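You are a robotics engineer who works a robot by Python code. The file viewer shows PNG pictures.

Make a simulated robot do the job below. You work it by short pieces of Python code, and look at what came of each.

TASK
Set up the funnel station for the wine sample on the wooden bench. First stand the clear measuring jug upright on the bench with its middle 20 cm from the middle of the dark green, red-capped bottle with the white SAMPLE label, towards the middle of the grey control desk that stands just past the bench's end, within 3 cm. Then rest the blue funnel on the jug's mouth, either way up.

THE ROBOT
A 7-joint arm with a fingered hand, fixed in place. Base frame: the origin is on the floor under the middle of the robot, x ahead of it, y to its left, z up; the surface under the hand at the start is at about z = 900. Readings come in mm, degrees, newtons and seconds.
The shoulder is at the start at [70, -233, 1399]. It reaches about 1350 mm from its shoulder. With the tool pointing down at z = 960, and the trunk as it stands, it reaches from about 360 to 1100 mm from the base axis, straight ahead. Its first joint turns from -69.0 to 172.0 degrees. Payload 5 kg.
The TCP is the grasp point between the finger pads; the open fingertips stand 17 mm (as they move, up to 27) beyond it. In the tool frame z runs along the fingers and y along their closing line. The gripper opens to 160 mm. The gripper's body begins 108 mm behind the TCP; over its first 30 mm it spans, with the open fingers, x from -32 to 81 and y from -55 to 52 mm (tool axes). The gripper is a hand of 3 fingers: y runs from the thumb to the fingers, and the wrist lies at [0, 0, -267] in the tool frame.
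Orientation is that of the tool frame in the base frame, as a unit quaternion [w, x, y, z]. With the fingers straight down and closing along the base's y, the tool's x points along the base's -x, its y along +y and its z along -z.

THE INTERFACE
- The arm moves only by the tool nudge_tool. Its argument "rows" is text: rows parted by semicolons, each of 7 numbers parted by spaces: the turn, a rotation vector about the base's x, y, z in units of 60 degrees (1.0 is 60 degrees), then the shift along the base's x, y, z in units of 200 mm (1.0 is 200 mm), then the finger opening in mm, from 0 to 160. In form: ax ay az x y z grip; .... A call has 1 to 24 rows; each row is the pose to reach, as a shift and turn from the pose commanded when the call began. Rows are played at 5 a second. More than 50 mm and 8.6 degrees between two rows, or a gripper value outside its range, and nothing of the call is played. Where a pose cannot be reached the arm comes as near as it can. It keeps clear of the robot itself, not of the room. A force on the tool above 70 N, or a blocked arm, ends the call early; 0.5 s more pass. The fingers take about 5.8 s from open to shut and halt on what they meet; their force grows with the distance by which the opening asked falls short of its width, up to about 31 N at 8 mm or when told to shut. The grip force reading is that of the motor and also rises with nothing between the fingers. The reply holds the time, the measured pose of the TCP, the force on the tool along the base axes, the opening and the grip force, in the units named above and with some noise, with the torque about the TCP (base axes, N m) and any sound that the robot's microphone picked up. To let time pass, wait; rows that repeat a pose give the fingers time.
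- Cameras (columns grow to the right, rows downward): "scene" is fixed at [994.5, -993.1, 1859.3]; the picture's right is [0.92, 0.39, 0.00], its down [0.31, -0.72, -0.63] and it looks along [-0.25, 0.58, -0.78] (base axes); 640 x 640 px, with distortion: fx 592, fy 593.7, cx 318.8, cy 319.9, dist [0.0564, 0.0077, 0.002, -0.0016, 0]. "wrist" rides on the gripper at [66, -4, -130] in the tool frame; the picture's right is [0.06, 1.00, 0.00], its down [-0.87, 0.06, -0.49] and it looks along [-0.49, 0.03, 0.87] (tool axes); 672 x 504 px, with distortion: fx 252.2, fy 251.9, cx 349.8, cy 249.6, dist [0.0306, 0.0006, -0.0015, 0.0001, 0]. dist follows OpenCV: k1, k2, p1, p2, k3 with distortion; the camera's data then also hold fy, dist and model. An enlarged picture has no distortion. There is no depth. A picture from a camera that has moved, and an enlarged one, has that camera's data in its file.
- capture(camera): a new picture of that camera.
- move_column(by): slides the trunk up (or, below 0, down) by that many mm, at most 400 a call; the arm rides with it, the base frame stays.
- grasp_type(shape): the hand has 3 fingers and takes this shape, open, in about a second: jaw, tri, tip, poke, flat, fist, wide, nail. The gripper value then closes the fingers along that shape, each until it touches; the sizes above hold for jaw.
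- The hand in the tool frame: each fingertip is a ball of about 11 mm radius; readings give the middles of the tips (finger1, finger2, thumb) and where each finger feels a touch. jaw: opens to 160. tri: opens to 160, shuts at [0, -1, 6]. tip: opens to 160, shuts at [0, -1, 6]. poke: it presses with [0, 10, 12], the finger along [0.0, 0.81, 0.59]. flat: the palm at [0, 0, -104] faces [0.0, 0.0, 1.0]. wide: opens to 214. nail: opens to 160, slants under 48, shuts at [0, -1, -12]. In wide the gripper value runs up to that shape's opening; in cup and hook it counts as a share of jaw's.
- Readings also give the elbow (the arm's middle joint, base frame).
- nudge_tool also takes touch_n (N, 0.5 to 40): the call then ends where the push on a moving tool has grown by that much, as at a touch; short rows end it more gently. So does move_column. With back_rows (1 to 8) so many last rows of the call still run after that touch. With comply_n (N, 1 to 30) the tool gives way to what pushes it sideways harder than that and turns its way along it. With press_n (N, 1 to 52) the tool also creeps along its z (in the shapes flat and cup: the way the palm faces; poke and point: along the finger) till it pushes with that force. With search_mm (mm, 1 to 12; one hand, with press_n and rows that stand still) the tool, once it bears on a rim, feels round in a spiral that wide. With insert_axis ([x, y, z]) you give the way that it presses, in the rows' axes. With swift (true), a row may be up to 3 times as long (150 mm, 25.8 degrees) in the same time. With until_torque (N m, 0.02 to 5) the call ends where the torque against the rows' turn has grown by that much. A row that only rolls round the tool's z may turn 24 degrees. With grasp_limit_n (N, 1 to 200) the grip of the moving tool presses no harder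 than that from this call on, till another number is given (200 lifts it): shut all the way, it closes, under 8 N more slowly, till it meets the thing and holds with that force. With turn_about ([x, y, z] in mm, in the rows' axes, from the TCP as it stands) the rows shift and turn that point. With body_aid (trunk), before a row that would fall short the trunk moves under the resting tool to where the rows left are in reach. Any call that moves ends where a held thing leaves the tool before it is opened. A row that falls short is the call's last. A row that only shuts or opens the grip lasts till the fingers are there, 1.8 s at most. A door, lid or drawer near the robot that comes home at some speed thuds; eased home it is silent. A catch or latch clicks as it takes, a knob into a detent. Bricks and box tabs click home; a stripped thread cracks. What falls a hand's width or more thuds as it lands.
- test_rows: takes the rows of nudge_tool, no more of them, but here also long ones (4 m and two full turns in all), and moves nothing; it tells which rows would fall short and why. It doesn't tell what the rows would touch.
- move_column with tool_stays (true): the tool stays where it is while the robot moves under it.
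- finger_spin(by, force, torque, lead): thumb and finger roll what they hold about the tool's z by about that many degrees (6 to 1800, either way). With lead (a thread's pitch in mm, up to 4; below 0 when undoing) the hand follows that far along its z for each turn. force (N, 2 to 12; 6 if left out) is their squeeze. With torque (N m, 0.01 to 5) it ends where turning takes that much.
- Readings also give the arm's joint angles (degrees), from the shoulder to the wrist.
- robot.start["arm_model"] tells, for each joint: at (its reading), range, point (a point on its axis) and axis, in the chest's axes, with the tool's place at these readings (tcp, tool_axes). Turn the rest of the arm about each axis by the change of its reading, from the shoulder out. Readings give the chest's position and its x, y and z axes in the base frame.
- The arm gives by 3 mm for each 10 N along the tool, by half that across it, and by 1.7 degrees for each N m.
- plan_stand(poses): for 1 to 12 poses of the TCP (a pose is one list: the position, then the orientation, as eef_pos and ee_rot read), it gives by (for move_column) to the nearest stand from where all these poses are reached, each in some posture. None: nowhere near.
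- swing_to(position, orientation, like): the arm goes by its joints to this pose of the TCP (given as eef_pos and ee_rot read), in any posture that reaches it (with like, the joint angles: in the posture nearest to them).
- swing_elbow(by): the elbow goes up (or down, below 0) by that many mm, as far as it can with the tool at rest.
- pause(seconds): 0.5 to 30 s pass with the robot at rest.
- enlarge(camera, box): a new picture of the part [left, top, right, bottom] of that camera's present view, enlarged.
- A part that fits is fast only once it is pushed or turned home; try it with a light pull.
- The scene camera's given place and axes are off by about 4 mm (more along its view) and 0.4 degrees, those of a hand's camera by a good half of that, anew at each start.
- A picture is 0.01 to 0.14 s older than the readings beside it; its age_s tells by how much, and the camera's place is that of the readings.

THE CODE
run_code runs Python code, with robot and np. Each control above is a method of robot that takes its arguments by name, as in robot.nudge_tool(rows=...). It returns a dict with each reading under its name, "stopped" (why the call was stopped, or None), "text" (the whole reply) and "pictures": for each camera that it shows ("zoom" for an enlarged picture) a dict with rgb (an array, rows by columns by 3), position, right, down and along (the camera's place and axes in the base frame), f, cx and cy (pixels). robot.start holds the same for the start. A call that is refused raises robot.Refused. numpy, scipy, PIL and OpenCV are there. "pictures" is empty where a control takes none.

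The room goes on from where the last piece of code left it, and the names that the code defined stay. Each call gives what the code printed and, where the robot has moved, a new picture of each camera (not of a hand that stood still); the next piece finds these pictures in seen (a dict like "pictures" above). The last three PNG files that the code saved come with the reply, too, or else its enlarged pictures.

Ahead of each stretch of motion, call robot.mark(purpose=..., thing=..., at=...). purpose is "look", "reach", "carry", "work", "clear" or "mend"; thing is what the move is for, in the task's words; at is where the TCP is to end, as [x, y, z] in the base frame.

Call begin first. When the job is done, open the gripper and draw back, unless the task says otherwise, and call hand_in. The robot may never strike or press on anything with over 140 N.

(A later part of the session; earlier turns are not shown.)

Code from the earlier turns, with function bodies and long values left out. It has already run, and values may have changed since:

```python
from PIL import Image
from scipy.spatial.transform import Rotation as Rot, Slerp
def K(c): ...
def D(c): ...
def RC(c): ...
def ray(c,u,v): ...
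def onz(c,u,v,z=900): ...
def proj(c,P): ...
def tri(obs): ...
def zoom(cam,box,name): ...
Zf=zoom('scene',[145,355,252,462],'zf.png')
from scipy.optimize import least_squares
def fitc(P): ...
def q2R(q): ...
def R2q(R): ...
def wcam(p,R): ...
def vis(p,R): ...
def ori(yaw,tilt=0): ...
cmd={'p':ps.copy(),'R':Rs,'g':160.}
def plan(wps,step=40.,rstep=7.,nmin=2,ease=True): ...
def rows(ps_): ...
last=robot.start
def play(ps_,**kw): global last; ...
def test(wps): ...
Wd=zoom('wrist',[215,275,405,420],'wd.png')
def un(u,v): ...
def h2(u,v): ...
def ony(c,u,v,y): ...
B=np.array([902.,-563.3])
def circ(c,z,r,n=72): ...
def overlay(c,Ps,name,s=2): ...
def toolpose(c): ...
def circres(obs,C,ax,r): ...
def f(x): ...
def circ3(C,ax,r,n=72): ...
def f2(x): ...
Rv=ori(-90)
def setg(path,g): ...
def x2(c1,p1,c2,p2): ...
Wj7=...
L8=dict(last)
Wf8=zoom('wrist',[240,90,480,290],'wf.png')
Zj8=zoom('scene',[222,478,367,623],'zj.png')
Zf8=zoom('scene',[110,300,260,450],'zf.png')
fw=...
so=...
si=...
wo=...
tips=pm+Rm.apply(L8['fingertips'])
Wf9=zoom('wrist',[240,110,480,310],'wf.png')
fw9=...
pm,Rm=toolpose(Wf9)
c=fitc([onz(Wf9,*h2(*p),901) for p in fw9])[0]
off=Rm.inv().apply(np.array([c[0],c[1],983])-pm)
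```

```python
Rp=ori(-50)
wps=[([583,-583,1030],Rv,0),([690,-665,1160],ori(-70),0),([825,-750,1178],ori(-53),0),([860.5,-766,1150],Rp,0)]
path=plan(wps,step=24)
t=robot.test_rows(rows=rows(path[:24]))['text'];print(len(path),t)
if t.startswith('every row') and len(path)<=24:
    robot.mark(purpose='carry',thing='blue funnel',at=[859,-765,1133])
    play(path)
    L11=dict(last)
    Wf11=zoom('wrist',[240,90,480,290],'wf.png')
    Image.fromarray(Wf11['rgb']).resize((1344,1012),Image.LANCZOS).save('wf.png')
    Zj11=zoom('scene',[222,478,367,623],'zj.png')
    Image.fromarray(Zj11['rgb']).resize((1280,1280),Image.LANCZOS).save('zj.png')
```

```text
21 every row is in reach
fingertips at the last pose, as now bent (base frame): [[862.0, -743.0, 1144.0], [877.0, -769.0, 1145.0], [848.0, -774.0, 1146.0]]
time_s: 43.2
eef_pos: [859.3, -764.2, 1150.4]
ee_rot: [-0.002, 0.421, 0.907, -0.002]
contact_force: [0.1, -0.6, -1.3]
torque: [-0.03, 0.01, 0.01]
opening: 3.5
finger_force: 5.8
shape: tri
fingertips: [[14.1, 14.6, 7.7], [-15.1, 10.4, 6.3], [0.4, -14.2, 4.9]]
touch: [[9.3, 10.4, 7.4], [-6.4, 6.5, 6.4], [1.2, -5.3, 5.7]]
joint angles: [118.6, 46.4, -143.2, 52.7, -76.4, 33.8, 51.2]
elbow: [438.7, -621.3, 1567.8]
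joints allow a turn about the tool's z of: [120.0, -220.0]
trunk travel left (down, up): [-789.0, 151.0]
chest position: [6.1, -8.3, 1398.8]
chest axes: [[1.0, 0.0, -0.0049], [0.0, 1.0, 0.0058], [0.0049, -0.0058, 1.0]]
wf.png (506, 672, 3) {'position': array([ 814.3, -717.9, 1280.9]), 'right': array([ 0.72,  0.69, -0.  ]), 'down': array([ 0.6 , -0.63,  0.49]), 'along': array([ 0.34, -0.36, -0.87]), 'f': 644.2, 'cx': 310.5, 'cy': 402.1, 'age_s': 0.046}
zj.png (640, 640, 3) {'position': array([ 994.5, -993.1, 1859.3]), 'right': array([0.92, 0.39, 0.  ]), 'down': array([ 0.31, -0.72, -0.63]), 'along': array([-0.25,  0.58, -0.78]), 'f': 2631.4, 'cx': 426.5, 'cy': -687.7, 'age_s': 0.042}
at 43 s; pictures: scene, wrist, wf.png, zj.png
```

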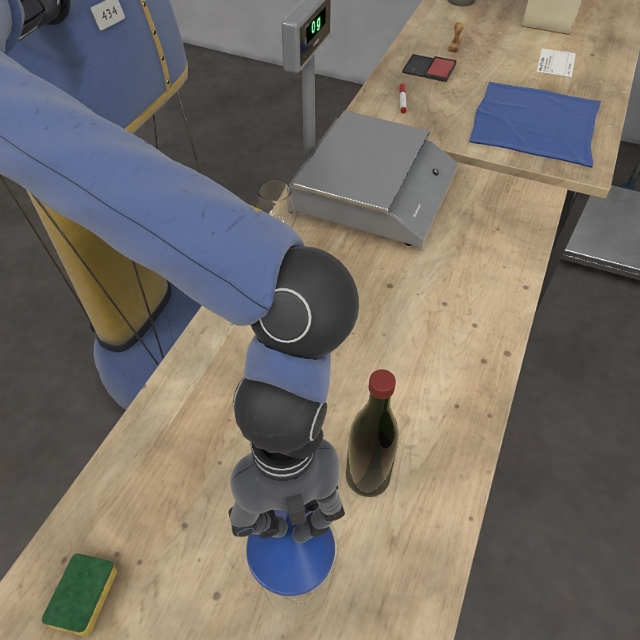

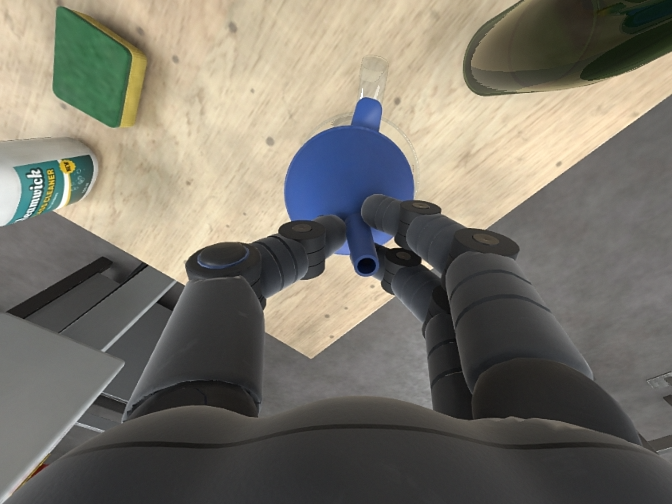

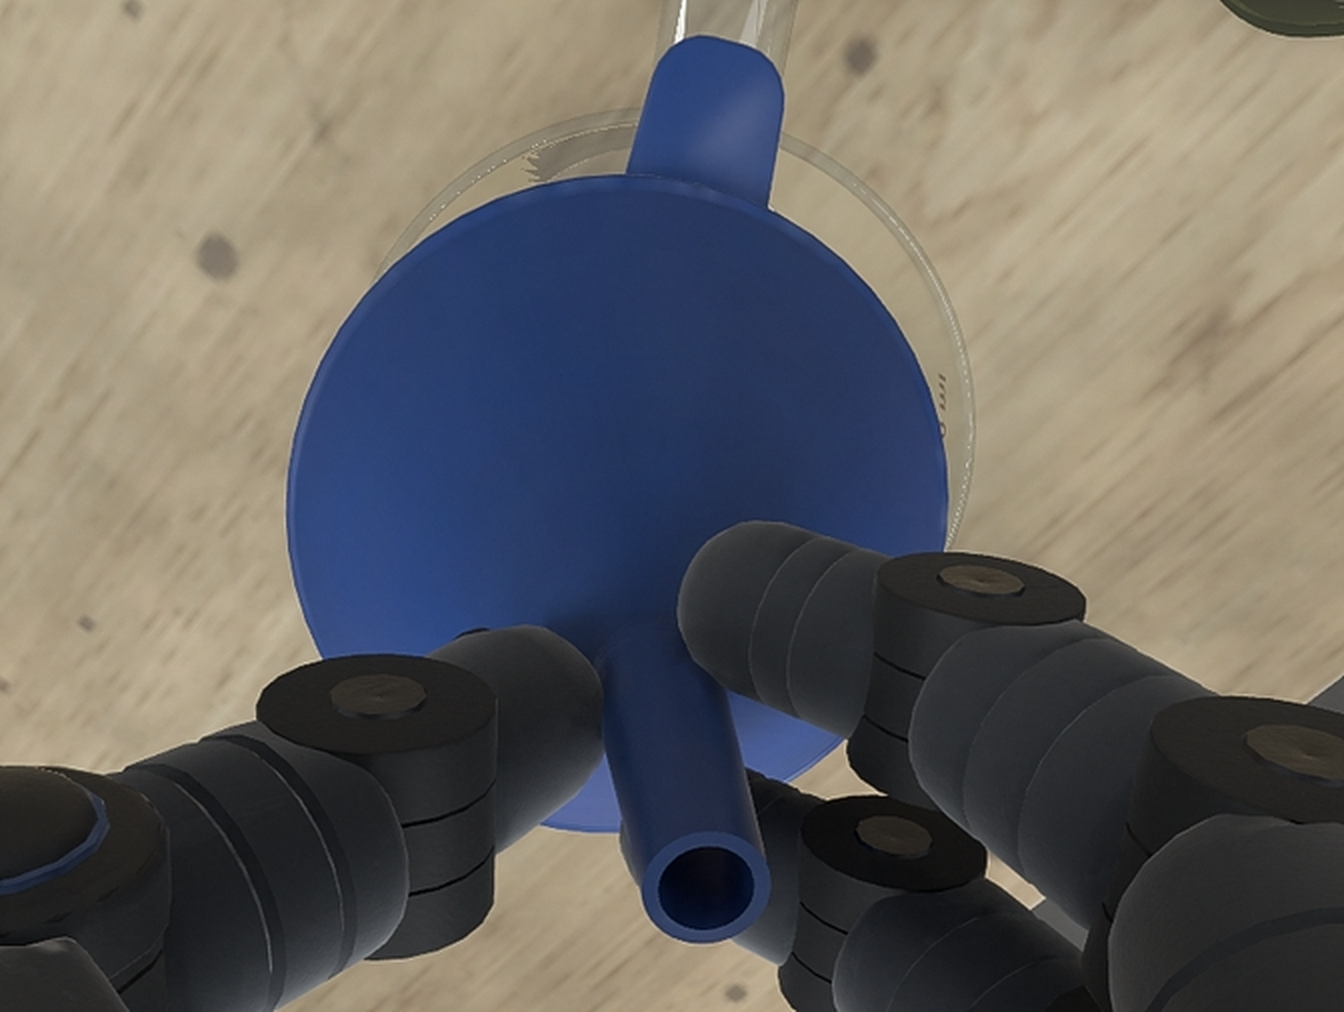

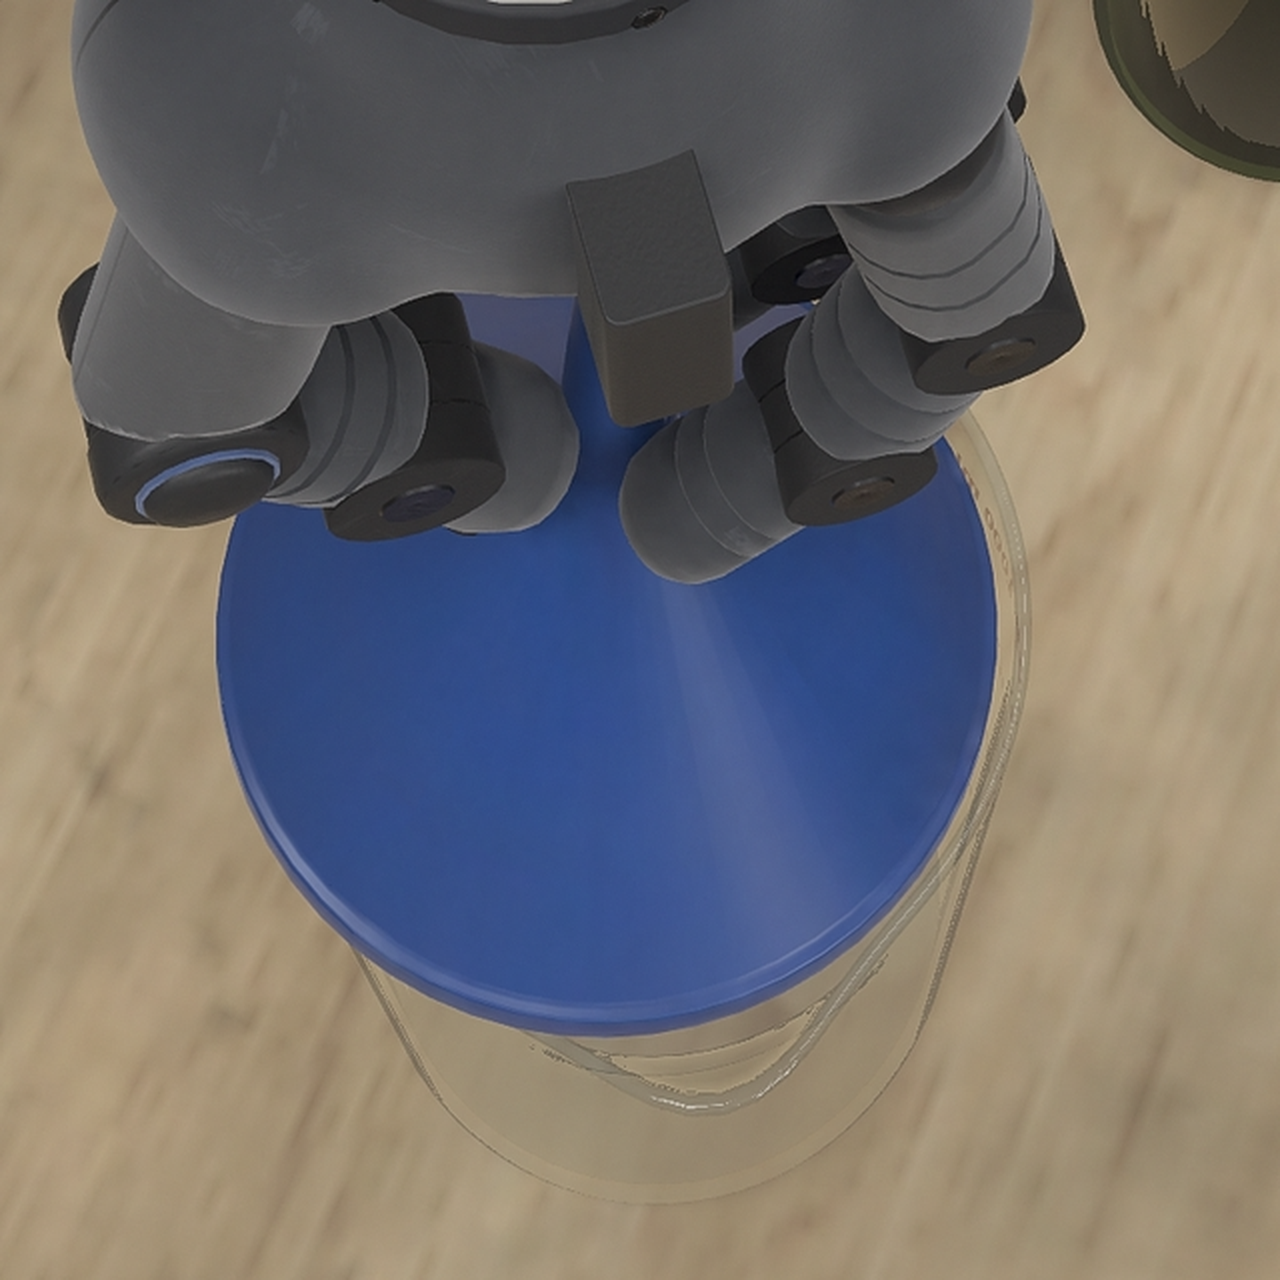

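```python
def fitfun(c,pts,tip,guess,H=121.,r=57.0):
    def f(x):
        ax=np.array([x[3],x[4],1]);ax/=np.linalg.norm(ax)
        t=x[:3]+H*ax;d=ray(c,*h2(*tip))
        return np.r_[circres([(c,h2(*p)) for p in pts],x[:3],ax,r),2*np.cross(d,t-c['position'])]
    s=least_squares(f,[*guess,0,0]);ax=np.array([s.x[3],s.x[4],1]);ax/=np.linalg.norm(ax)
    return s.x[:3],ax,np.abs(s.fun).max()
np.set_printoptions(precision=3,suppress=True)
print('on bench',fitfun(Wf9,fw9,(659,802),[581,-580,902]))
fw11=[(286,500),(305,400),(360,298),(440,228),(530,186),(620,174),(790,218),(870,295),(925,395),(948,505),(300,595),(322,652),(560,828),(610,832),(800,775),(838,742)]
Cf,af,e=fitfun(Wf11,fw11,(706,887),[860,-765,1062]);print('held',Cf,af,e,np.degrees(np.arccos(af[2])))
jw=[(385,260),(425,203),(490,151),(560,119),(630,107),(800,138),(870,185),(925,255),(962,340),(975,430),(965,505)]
for z in (1036,1038,1040,1042,1044): print(z,fitc([onz(Wf11,*h2(*p),z) for p in jw]))
fs=[(217,640),(232,525),(235,765),(290,880),(370,965),(480,1020),(610,1037),(740,1010),(860,935),(940,840),(985,730),(997,630),(980,520),(948,445)]
for z in (1060,1063,1066):
    s=least_squares(lambda x:circres([(Zj11,h2(*p)) for p in fs],np.array([x[0],x[1],z]),af,x[2]),[860,-765,57]);print('scene',z,s.x,np.abs(s.fun).max())
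print('tab',onz(Wf11,*h2(722,38),1060)-Cf)
W11=robot.capture(camera='wrist')['pictures']['wrist']
print('desk corner',tri([(W11,124,361),(Wd,*un(957,710))]))
```

```text
on bench (array([ 581.232, -580.185,  900.902]), array([-0.   ,  0.014,  1.   ]), np.float64(0.4870806712651188))
held [ 861.949 -769.112 1063.478] [0.009 0.087 0.996] 0.6446770350729238 5.02847752749395
1036 (array([ 862.469, -760.888,   60.401]), np.float64(0.3607260194800048))
1038 (array([ 862.076, -760.537,   59.908]), np.float64(0.35778011472203275))
1040 (array([ 861.682, -760.186,   59.414]), np.float64(0.35483421000855486))
1042 (array([ 861.289, -759.835,   58.921]), np.float64(0.3518883054163595))
1044 (array([ 860.896, -759.484,   58.428]), np.float64(0.3489424007795776))
scene 1060 [ 858.248 -768.558   58.449] 0.6370512417707275
scene 1063 [ 858.759 -769.401   58.23 ] 0.6346602082349406
scene 1066 [ 859.271 -770.244   58.011] 0.6322691753634047
tab [-41.081  64.506  -3.478]
desk corner (array([ 760.669, -950.861, 1102.034]), [np.float64(67.39208649891978), np.float64(67.39208649892028)])
at 43 s; pictures: none, as the robot has not moved
```

```python
print('desk corner',tri([(W11,124,361),(Wd,*un(678,697))]))
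a=np.array([.018,.076,.997]);a/=np.linalg.norm(a);rv=np.cross(a,[0,0,1]);dR=Rot.from_rotvec(rv/np.linalg.norm(rv)*np.arccos(a[2]))
pm=np.array(L11['eef_pos']);M=np.array([861.0,-768.6,1062.6]);Mt=np.array([862.9,-762.4,1049.5])
pt=Mt+dR.apply(pm-M)+(cmd['p']-pm);Rq=dR*Rp;print(pt)
play(plan([(pt,Rq,0)],step=6,rstep=2))
L12=dict(last)
Wf12=zoom('wrist',[240,90,480,290],'wf.png')
Image.fromarray(Wf12['rgb']).resize((1344,1012),Image.LANCZOS).save('wf.png')
Zj12=zoom('scene',[222,478,367,623],'zj.png')
Image.fromarray(Zj12['rgb']).resize((1280,1280),Image.LANCZOS).save('zj.png')
```

```text
desk corner (array([  799.32 , -1343.024,   948.637]), [np.float64(1.5125430085737284), np.float64(1.5125430085740241)])
[ 860.817 -766.484 1136.936]
time_s: 44.4
eef_pos: [859.2, -766.5, 1139.0]
ee_rot: [-0.008, 0.421, 0.907, 0.036]
contact_force: [0.8, 0.2, -1.1]
torque: [0.0, 0.01, -0.01]
opening: 3.5
finger_force: 5.3
shape: tri
fingertips: [[14.1, 14.6, 7.7], [-15.1, 10.4, 6.3], [0.2, -14.7, 4.1]]
touch: [[8.9, 10.1, 7.0], [-7.5, 6.5, 6.5], [1.3, -5.0, 5.8]]
joint angles: [117.0, 47.6, -141.8, 50.8, -75.4, 37.1, 49.5]
elbow: [436.5, -631.9, 1551.7]
joints allow a turn about the tool's z of: [130.0, -220.0]
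trunk travel left (down, up): [-789.0, 151.0]
chest position: [6.0, -8.4, 1398.8]
chest axes: [[1.0, 0.0, -0.0048], [0.0, 1.0, 0.006], [0.0048, -0.006, 1.0]]
wf.png (506, 672, 3) {'position': array([ 811.4, -727.5, 1269.1]), 'right': array([0.722, 0.689, 0.063]), 'down': array([ 0.594, -0.664,  0.455]), 'along': array([ 0.355, -0.291, -0.888]), 'f': 644.2, 'cx': 310.5, 'cy': 402.1, 'age_s': 0.025}
zj.png (640, 640, 3) {'position': array([ 994.5, -993.1, 1859.3]), 'right': array([0.919, 0.394, 0.   ]), 'down': array([ 0.307, -0.716, -0.627]), 'along': array([-0.247,  0.577, -0.779]), 'f': 2631.4, 'cx': 426.5, 'cy': -687.7, 'age_s': 0.088}
at 44 s; pictures: scene, wrist, wf.png, zj.png
```

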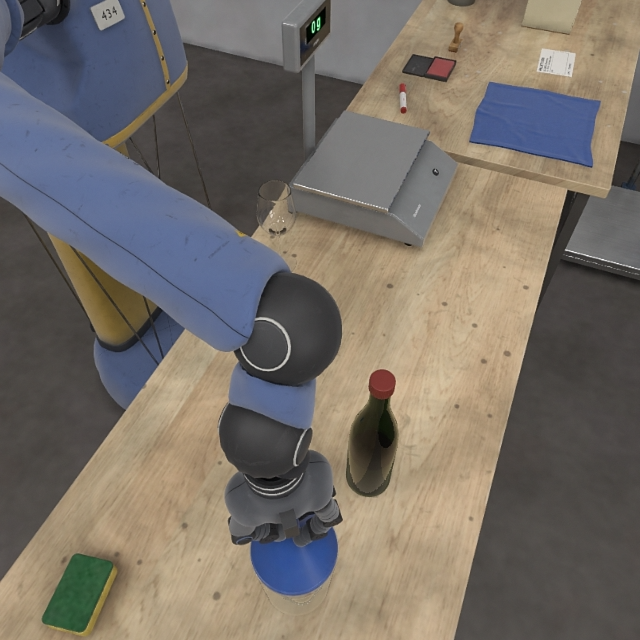

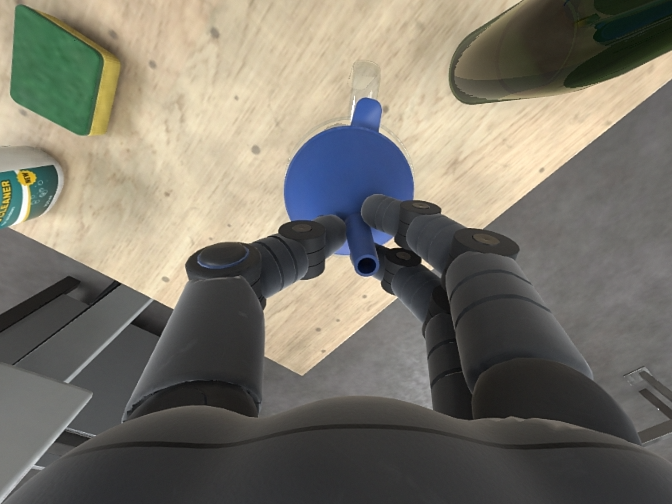

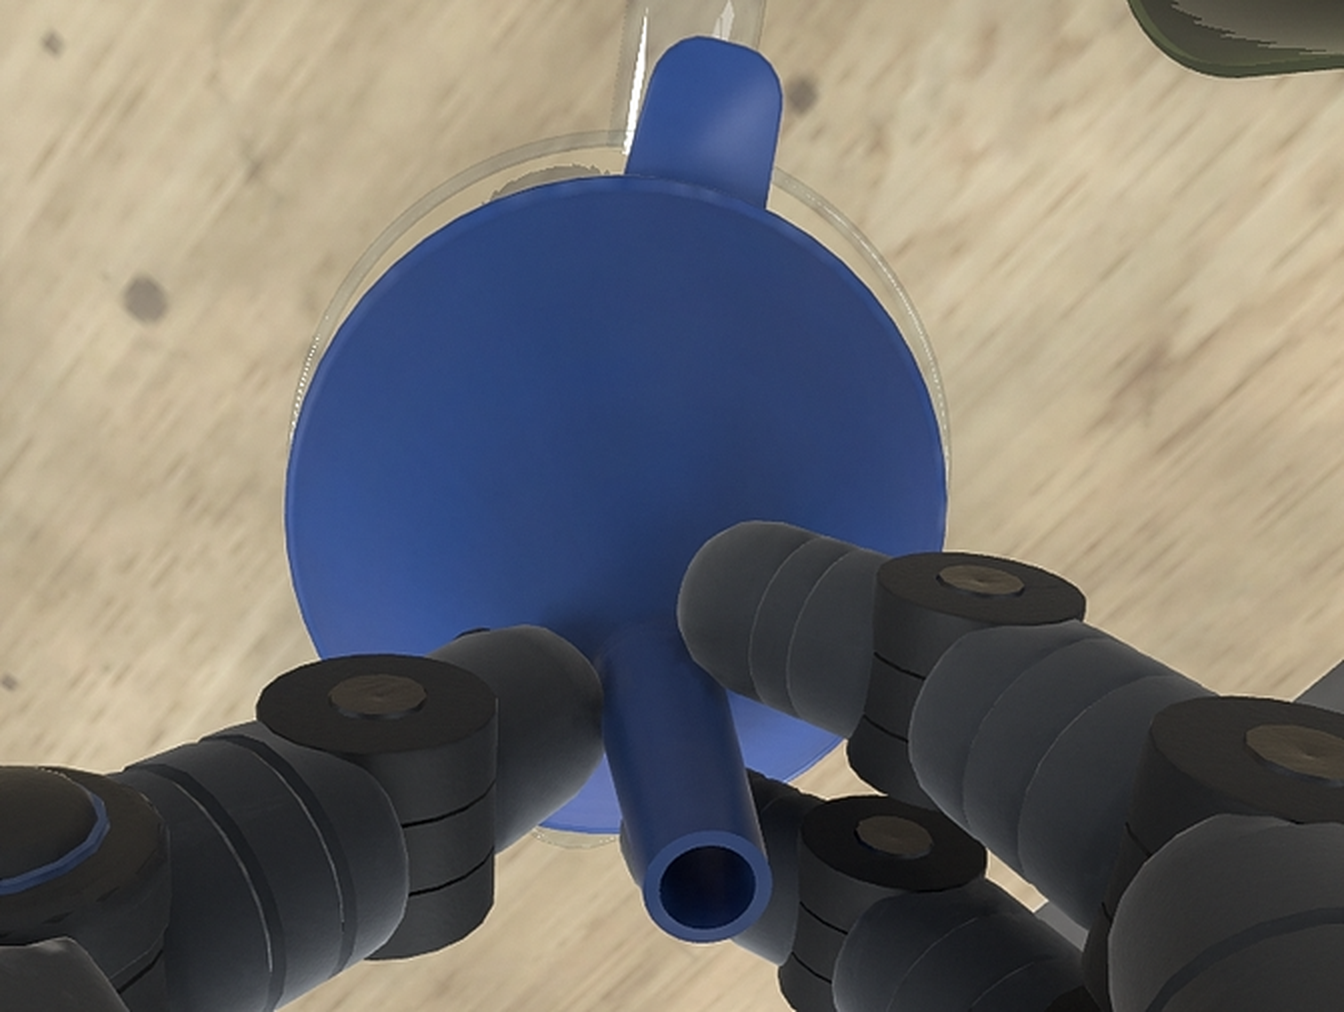

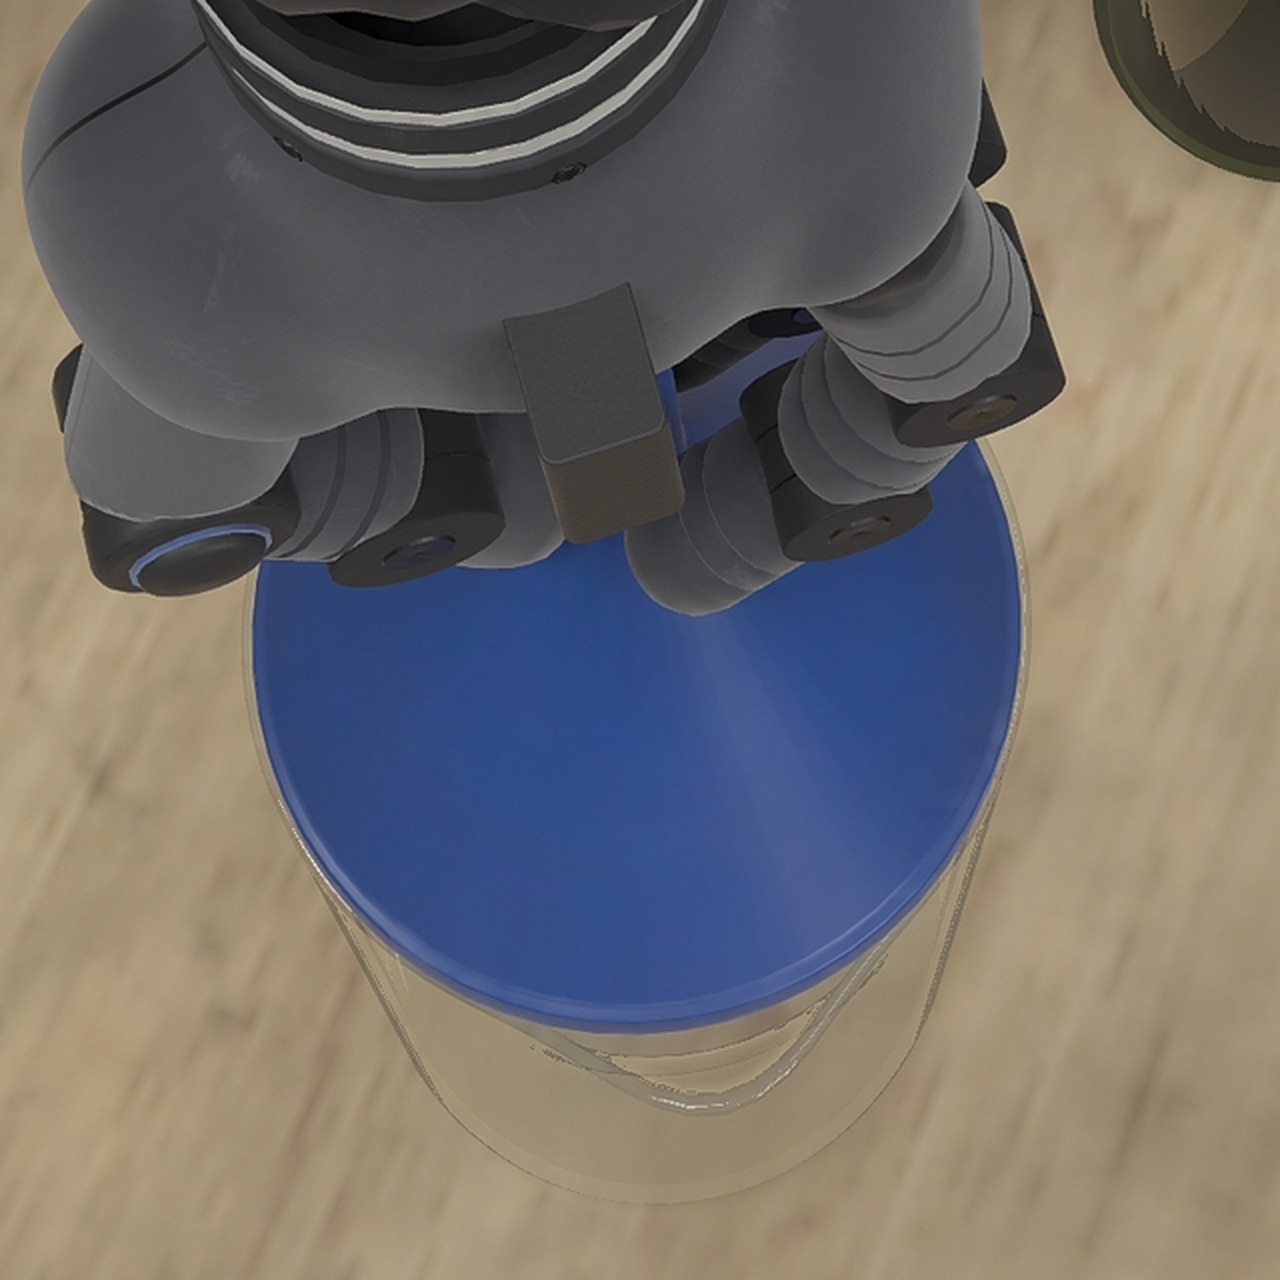

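```python
fs=[(252,650),(258,570),(270,760),(320,865),(400,955),(500,1010),(640,1034),(770,1010),(880,943),(960,852),(1008,740),(1022,630),(1010,530),(975,440)]
print(fitc([onz(Zj12,*h2(*p),1053) for p in fs]))
p0=cmd['p'].copy()
r=play([(p0+[0.3,-0.5,-d],Rq,0) for d in (2,4,5.2,6.4,7.6,8.8,10,11)],touch_n=1.8)
L13=dict(last)
Wf13=zoom('wrist',[240,90,480,290],'wf.png')
Image.fromarray(Wf13['rgb']).resize((1344,1012),Image.LANCZOS).save('wf.png')
Zj13=zoom('scene',[222,478,367,623],'zj.png')
Image.fromarray(Zj13['rgb']).resize((1280,1280),Image.LANCZOS).save('zj.png')
```

```text
(array([ 861.24 , -764.277,   58.01 ]), np.float64(0.4905705867141137))
time_s: 46.0
eef_pos: [861.5, -765.7, 1133.0]
ee_rot: [-0.006, 0.42, 0.907, 0.037]
contact_force: [0.1, 0.3, -1.1]
torque: [0.02, -0.01, 0.01]
opening: 4.0
finger_force: 6.4
shape: tri
fingertips: [[15.2, 14.9, 6.5], [-15.1, 10.4, 6.3], [0.2, -14.7, 4.1]]
touch: [[9.5, 8.9, 7.0], [-6.5, 6.4, 7.5], [1.3, -5.1, 5.7]]
joint angles: [116.5, 47.7, -141.5, 50.7, -75.1, 36.9, 49.6]
elbow: [436.1, -633.9, 1551.1]
joints allow a turn about the tool's z of: [130.0, -220.0]
trunk travel left (down, up): [-789.0, 151.0]
chest position: [6.0, -8.4, 1398.8]
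chest axes: [[1.0, 0.0, -0.0048], [0.0, 1.0, 0.006], [0.0048, -0.006, 1.0]]
stopped in row 5: the force on the tool changed by as much as was asked; the commanded pose now lies on the row's line, as far along as the tool got
wf.png (506, 672, 3) {'position': array([ 813.1, -727.4, 1264.7]), 'right': array([0.722, 0.689, 0.062]), 'down': array([ 0.594, -0.662,  0.457]), 'along': array([ 0.356, -0.293, -0.887]), 'f': 644.2, 'cx': 310.5, 'cy': 402.1, 'age_s': 0.043}
zj.png (640, 640, 3) {'position': array([ 994.5, -993.1, 1859.3]), 'right': array([0.919, 0.394, 0.   ]), 'down': array([ 0.307, -0.716, -0.627]), 'along': array([-0.247,  0.577, -0.779]), 'f': 2631.4, 'cx': 426.5, 'cy': -687.7, 'age_s': 0.073}
at 46 s; pictures: scene, wrist, wf.png, zj.png
```

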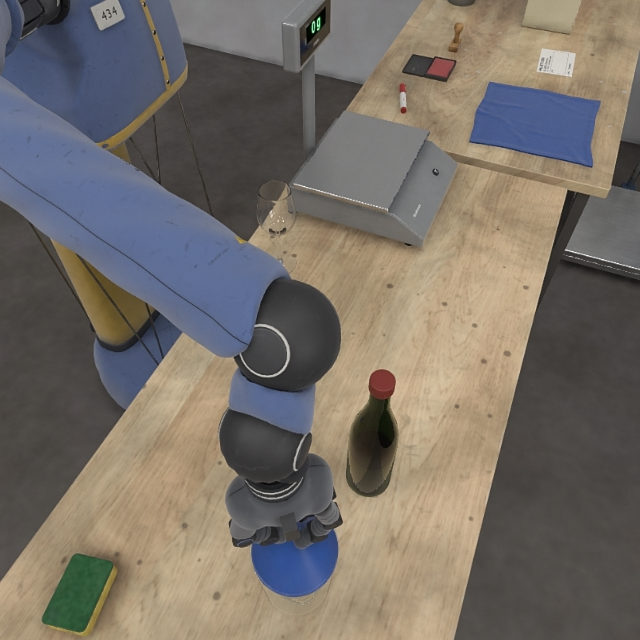

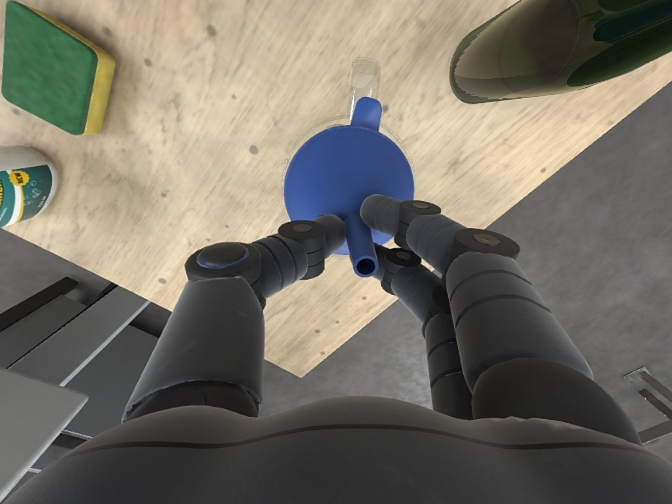

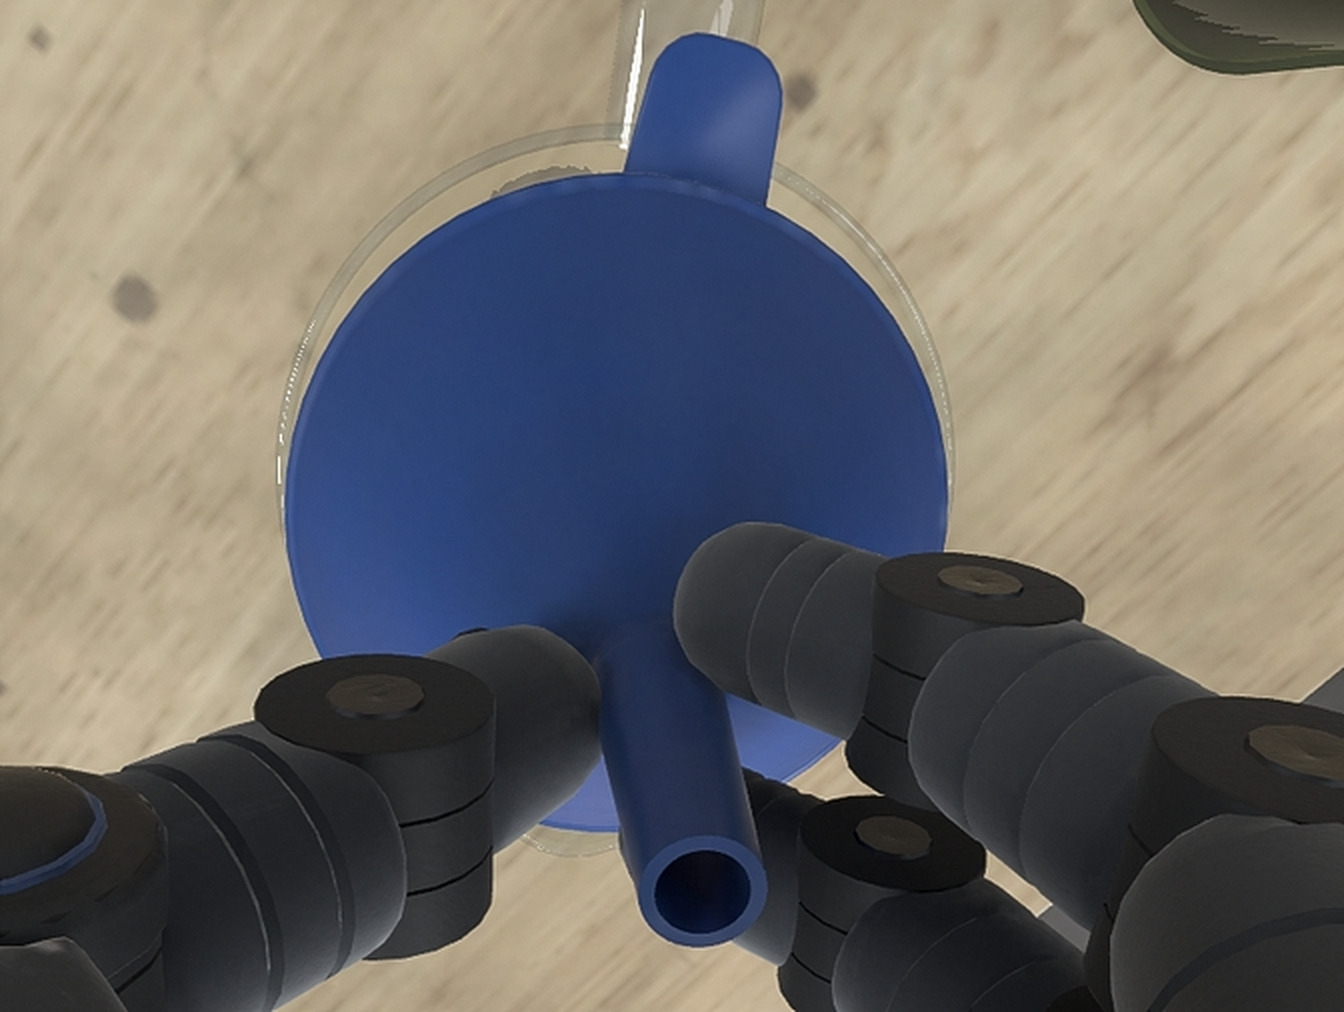

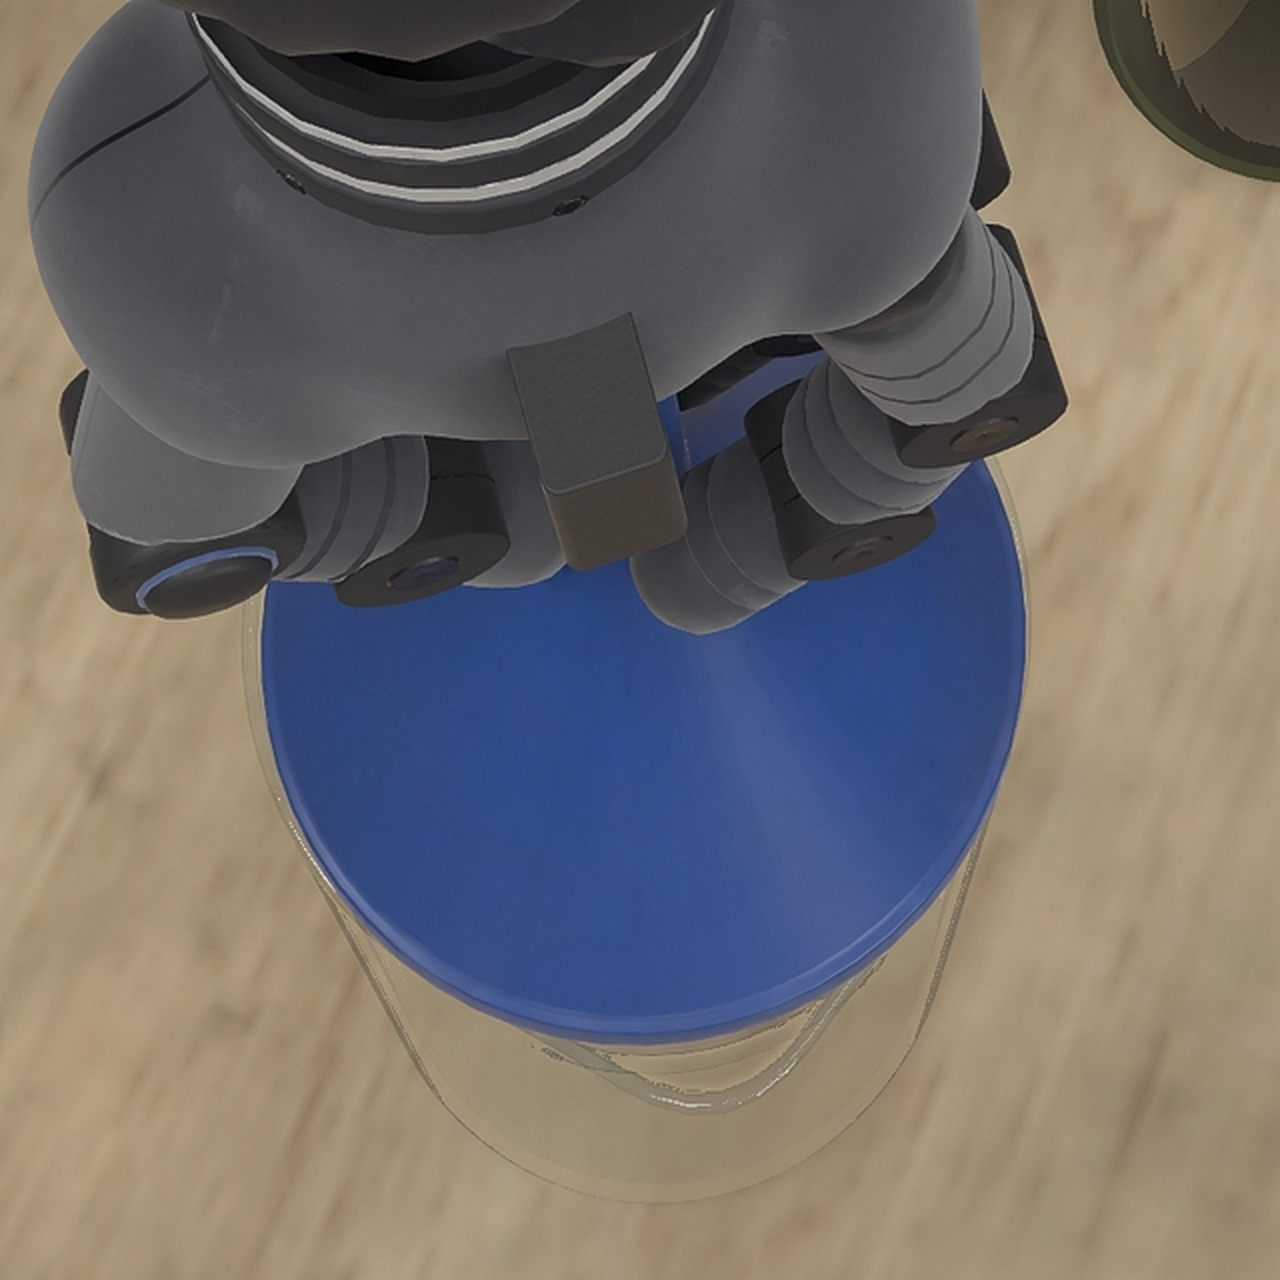

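```python
robot.mark(purpose='clear',thing='blue funnel',at=[720,-640,1290])
play([(cmd['p'],cmd['R'],46)])
Wf14=zoom('wrist',[240,90,480,290],'wf.png')
Zj14=zoom('scene',[222,478,367,623],'zj.png')
```

```text
time_s: 47.4
eef_pos: [861.5, -765.7, 1133.1]
ee_rot: [-0.006, 0.42, 0.907, 0.037]
contact_force: [0.5, 0.6, 0.3]
mean force: [0.06, 0.08, 0.19]
torque: [0.02, -0.02, 0.0]
opening: 45.1
finger_force: 0.1
shape: tri
fingertips: [[15.2, 32.9, 6.4], [-15.1, 33.5, 6.1], [-0.2, -34.8, 4.4]]
joint angles: [116.5, 47.7, -141.5, 50.7, -75.1, 36.9, 49.6]
elbow: [436.1, -633.9, 1551.1]
joints allow a turn about the tool's z of: [130.0, -220.0]
trunk travel left (down, up): [-789.0, 151.0]
chest position: [5.9, -8.5, 1398.8]
chest axes: [[1.0, 0.0, -0.0048], [0.0, 1.0, 0.006], [0.0048, -0.006, 1.0]]
wf.png (506, 672, 3) {'position': array([ 813. , -727.5, 1264.7]), 'right': array([0.722, 0.689, 0.062]), 'down': array([ 0.594, -0.663,  0.457]), 'along': array([ 0.356, -0.293, -0.887]), 'f': 644.2, 'cx': 310.5, 'cy': 402.1, 'age_s': 0.022}
zj.png (640, 640, 3) {'position': array([ 994.5, -993.1, 1859.3]), 'right': array([0.919, 0.394, 0.   ]), 'down': array([ 0.307, -0.716, -0.627]), 'along': array([-0.247,  0.577, -0.779]), 'f': 2631.4, 'cx': 426.5, 'cy': -687.7, 'age_s': 0.085}
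at 47 s; pictures: scene, wrist, wf.png, zj.png
```

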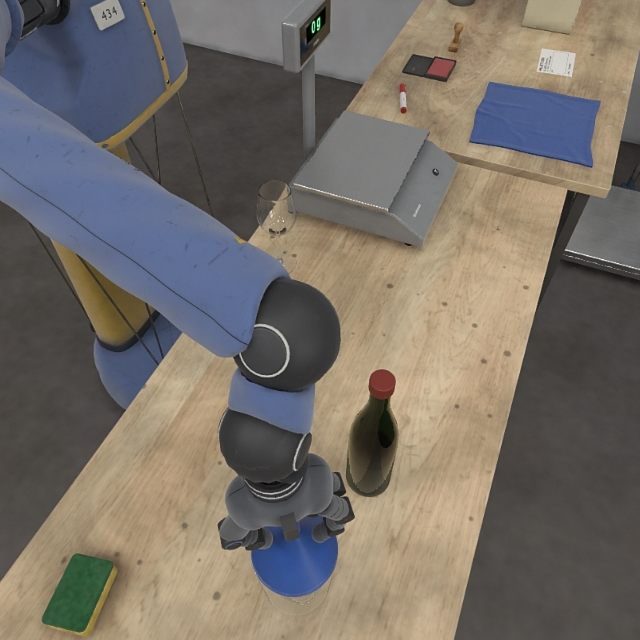

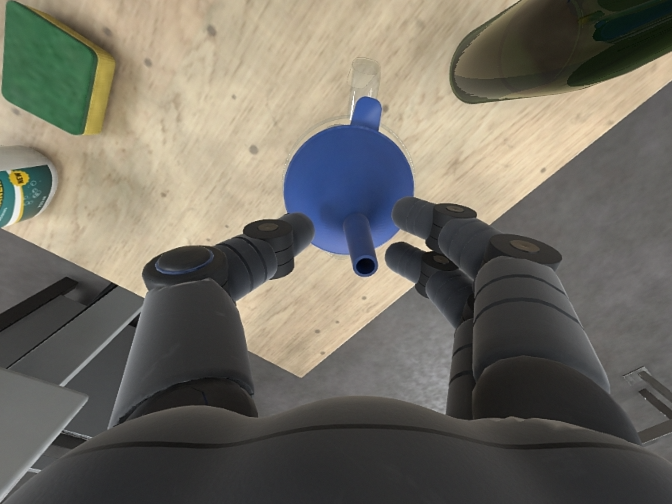

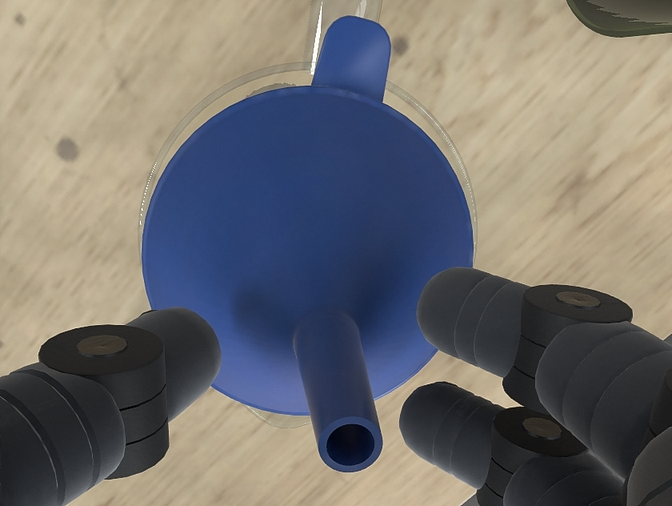

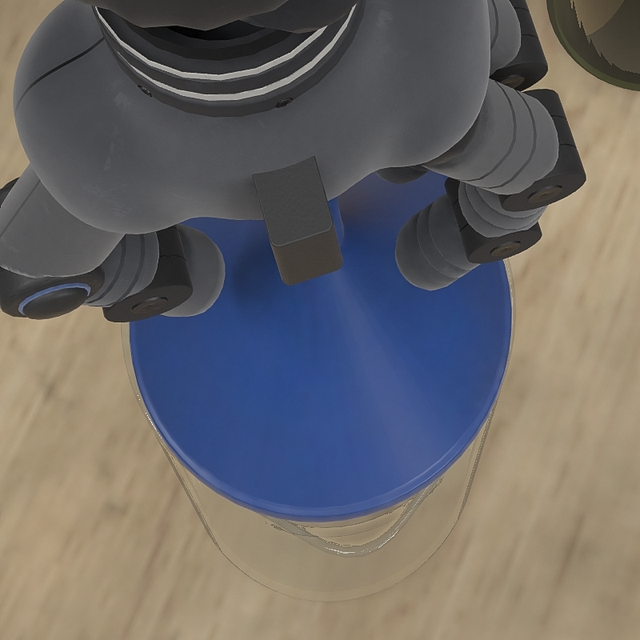

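```python
wps=[([858,-762,1200],cmd['R'],120),([810,-725,1245],Rp,120),([720,-650,1265],Rp,120)]
path=setg(plan(wps,step=19),120)
t=robot.test_rows(rows=rows(path))['text'];print(len(path),t)
if t.startswith('every row'):
    robot.mark(purpose='clear',thing='blue funnel',at=[720,-650,1265])
    play(path)
    Zj15=zoom('scene',[222,478,367,623],'zj.png')
    Image.fromarray(Zj15['rgb']).resize((1280,1280),Image.LANCZOS).save('zj.png')
    Zb15=zoom('scene',[300,360,445,505],'zb.png')
```

```text
16 every row is in reach
fingertips at the last pose, as now bent (base frame): [[735.0, -617.0, 1259.0], [754.0, -640.0, 1259.0], [692.0, -672.0, 1260.0]]
time_s: 50.9
eef_pos: [717.8, -648.4, 1265.0]
ee_rot: [-0.002, 0.425, 0.905, 0.0]
contact_force: [0.4, -0.6, -0.6]
torque: [-0.01, 0.0, 0.0]
opening: 119.9
finger_force: 0.1
shape: tri
fingertips: [[15.3, 70.2, 7.3], [-15.3, 70.3, 5.6], [-0.1, -71.9, 5.0]]
joint angles: [144.4, 56.9, -145.8, 88.9, -84.2, 26.3, 69.8]
elbow: [282.7, -691.9, 1645.6]
joints allow a turn about the tool's z of: [100.0, -240.0]
trunk travel left (down, up): [-789.0, 151.0]
chest position: [4.9, -7.8, 1399.0]
chest axes: [[1.0, 0.0, -0.0036], [0.0, 1.0, 0.0059], [0.0036, -0.0059, 1.0]]
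zj.png (640, 640, 3) {'position': array([ 994.5, -993.1, 1859.3]), 'right': array([0.919, 0.394, 0.   ]), 'down': array([ 0.307, -0.716, -0.627]), 'along': array([-0.247,  0.577, -0.779]), 'f': 2631.4, 'cx': 426.5, 'cy': -687.7, 'age_s': 0.034}
zb.png (640, 640, 3) {'position': array([ 994.5, -993.1, 1859.3]), 'right': array([0.919, 0.394, 0.   ]), 'down': array([ 0.307, -0.716, -0.627]), 'along': array([-0.247,  0.577, -0.779]), 'f': 2618.4, 'cx': 83.0, 'cy': -173.2, 'age_s': 0.034}
at 51 s; pictures: scene, wrist, zj.png, zb.png
```

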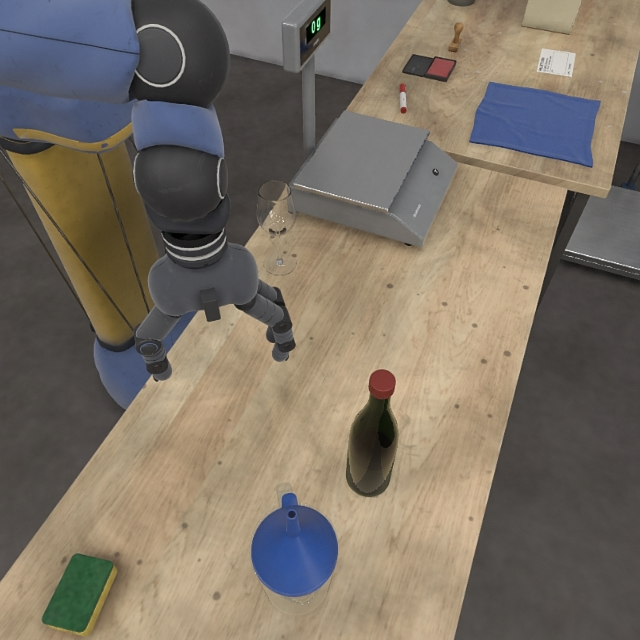

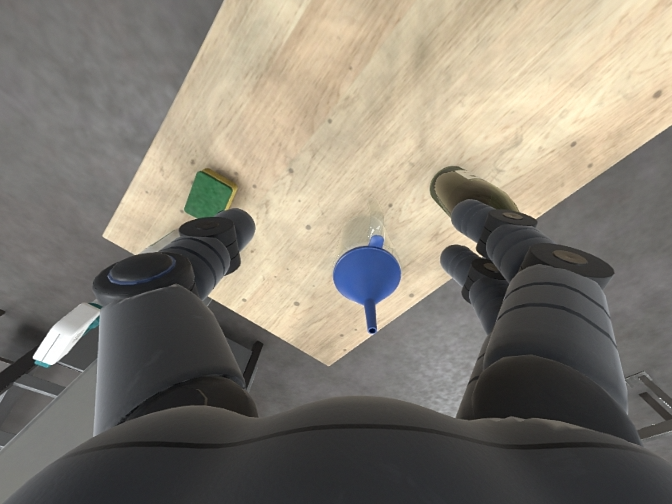

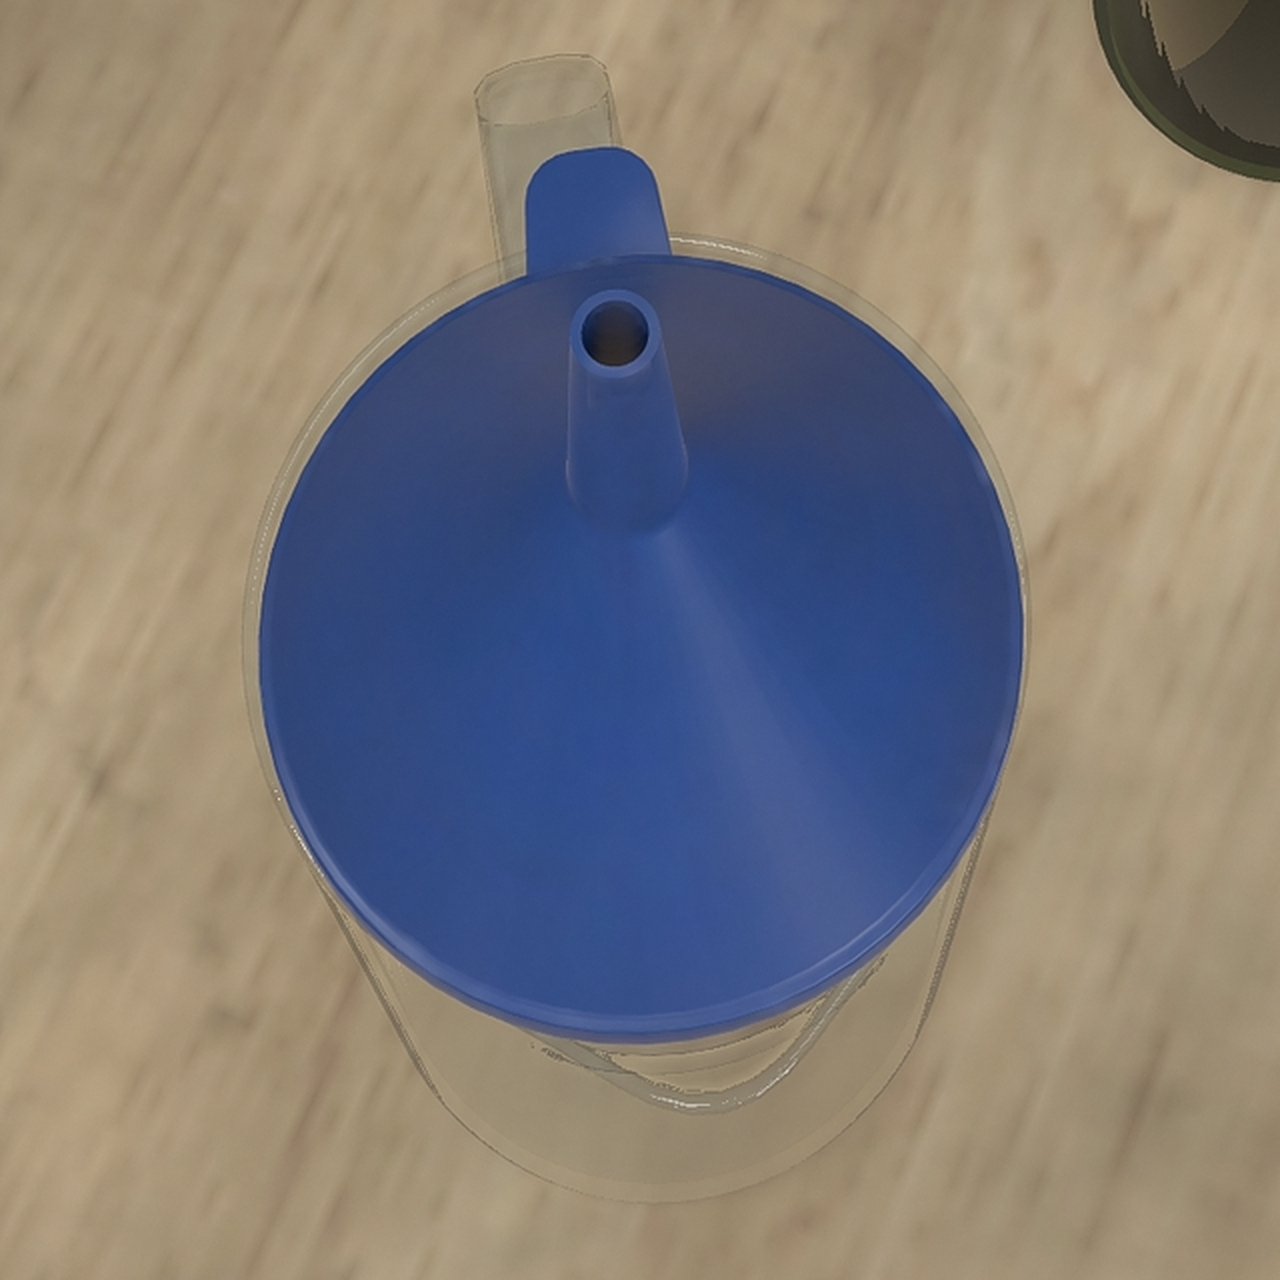

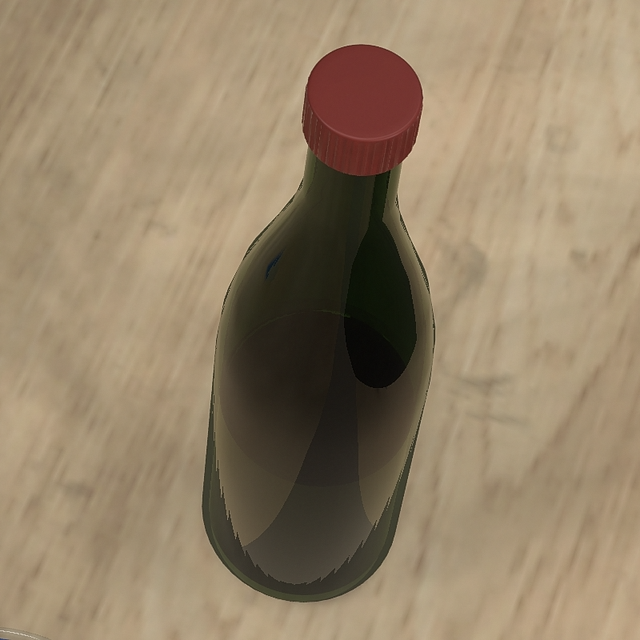

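```python
Jf=fitc([onz(Zj15,*h2(*p),901) for p in [(440,1100),(500,1157),(570,1191),(660,1204),(760,1186),(850,1131),(915,1042)]])[0][:2]
Dm=np.array([701,-1540.]);Tg=B+200*(Dm-B)/np.linalg.norm(Dm-B)
print('jug',Jf,'dist',np.linalg.norm(Jf-B),'off target',np.linalg.norm(Jf-Tg))
for Z in (Zj13,Zj14,Zj15):
    im=Z['rgb'].astype(int);m=(im[...,2]-im[...,0]>15);m[:335]=False;print(np.argwhere(m).mean(0),m.sum())
```

```text
jug [ 859.178 -761.226] dist 202.50494217396627 off target 3.226935556531082
[413.529 319.637] 55192
[413.299 318.367] 54997
[413.293 318.345] 55002
at 51 s; pictures: none, as the robot has not moved
```

Request:
hand_in()

```text
Handed in.
```

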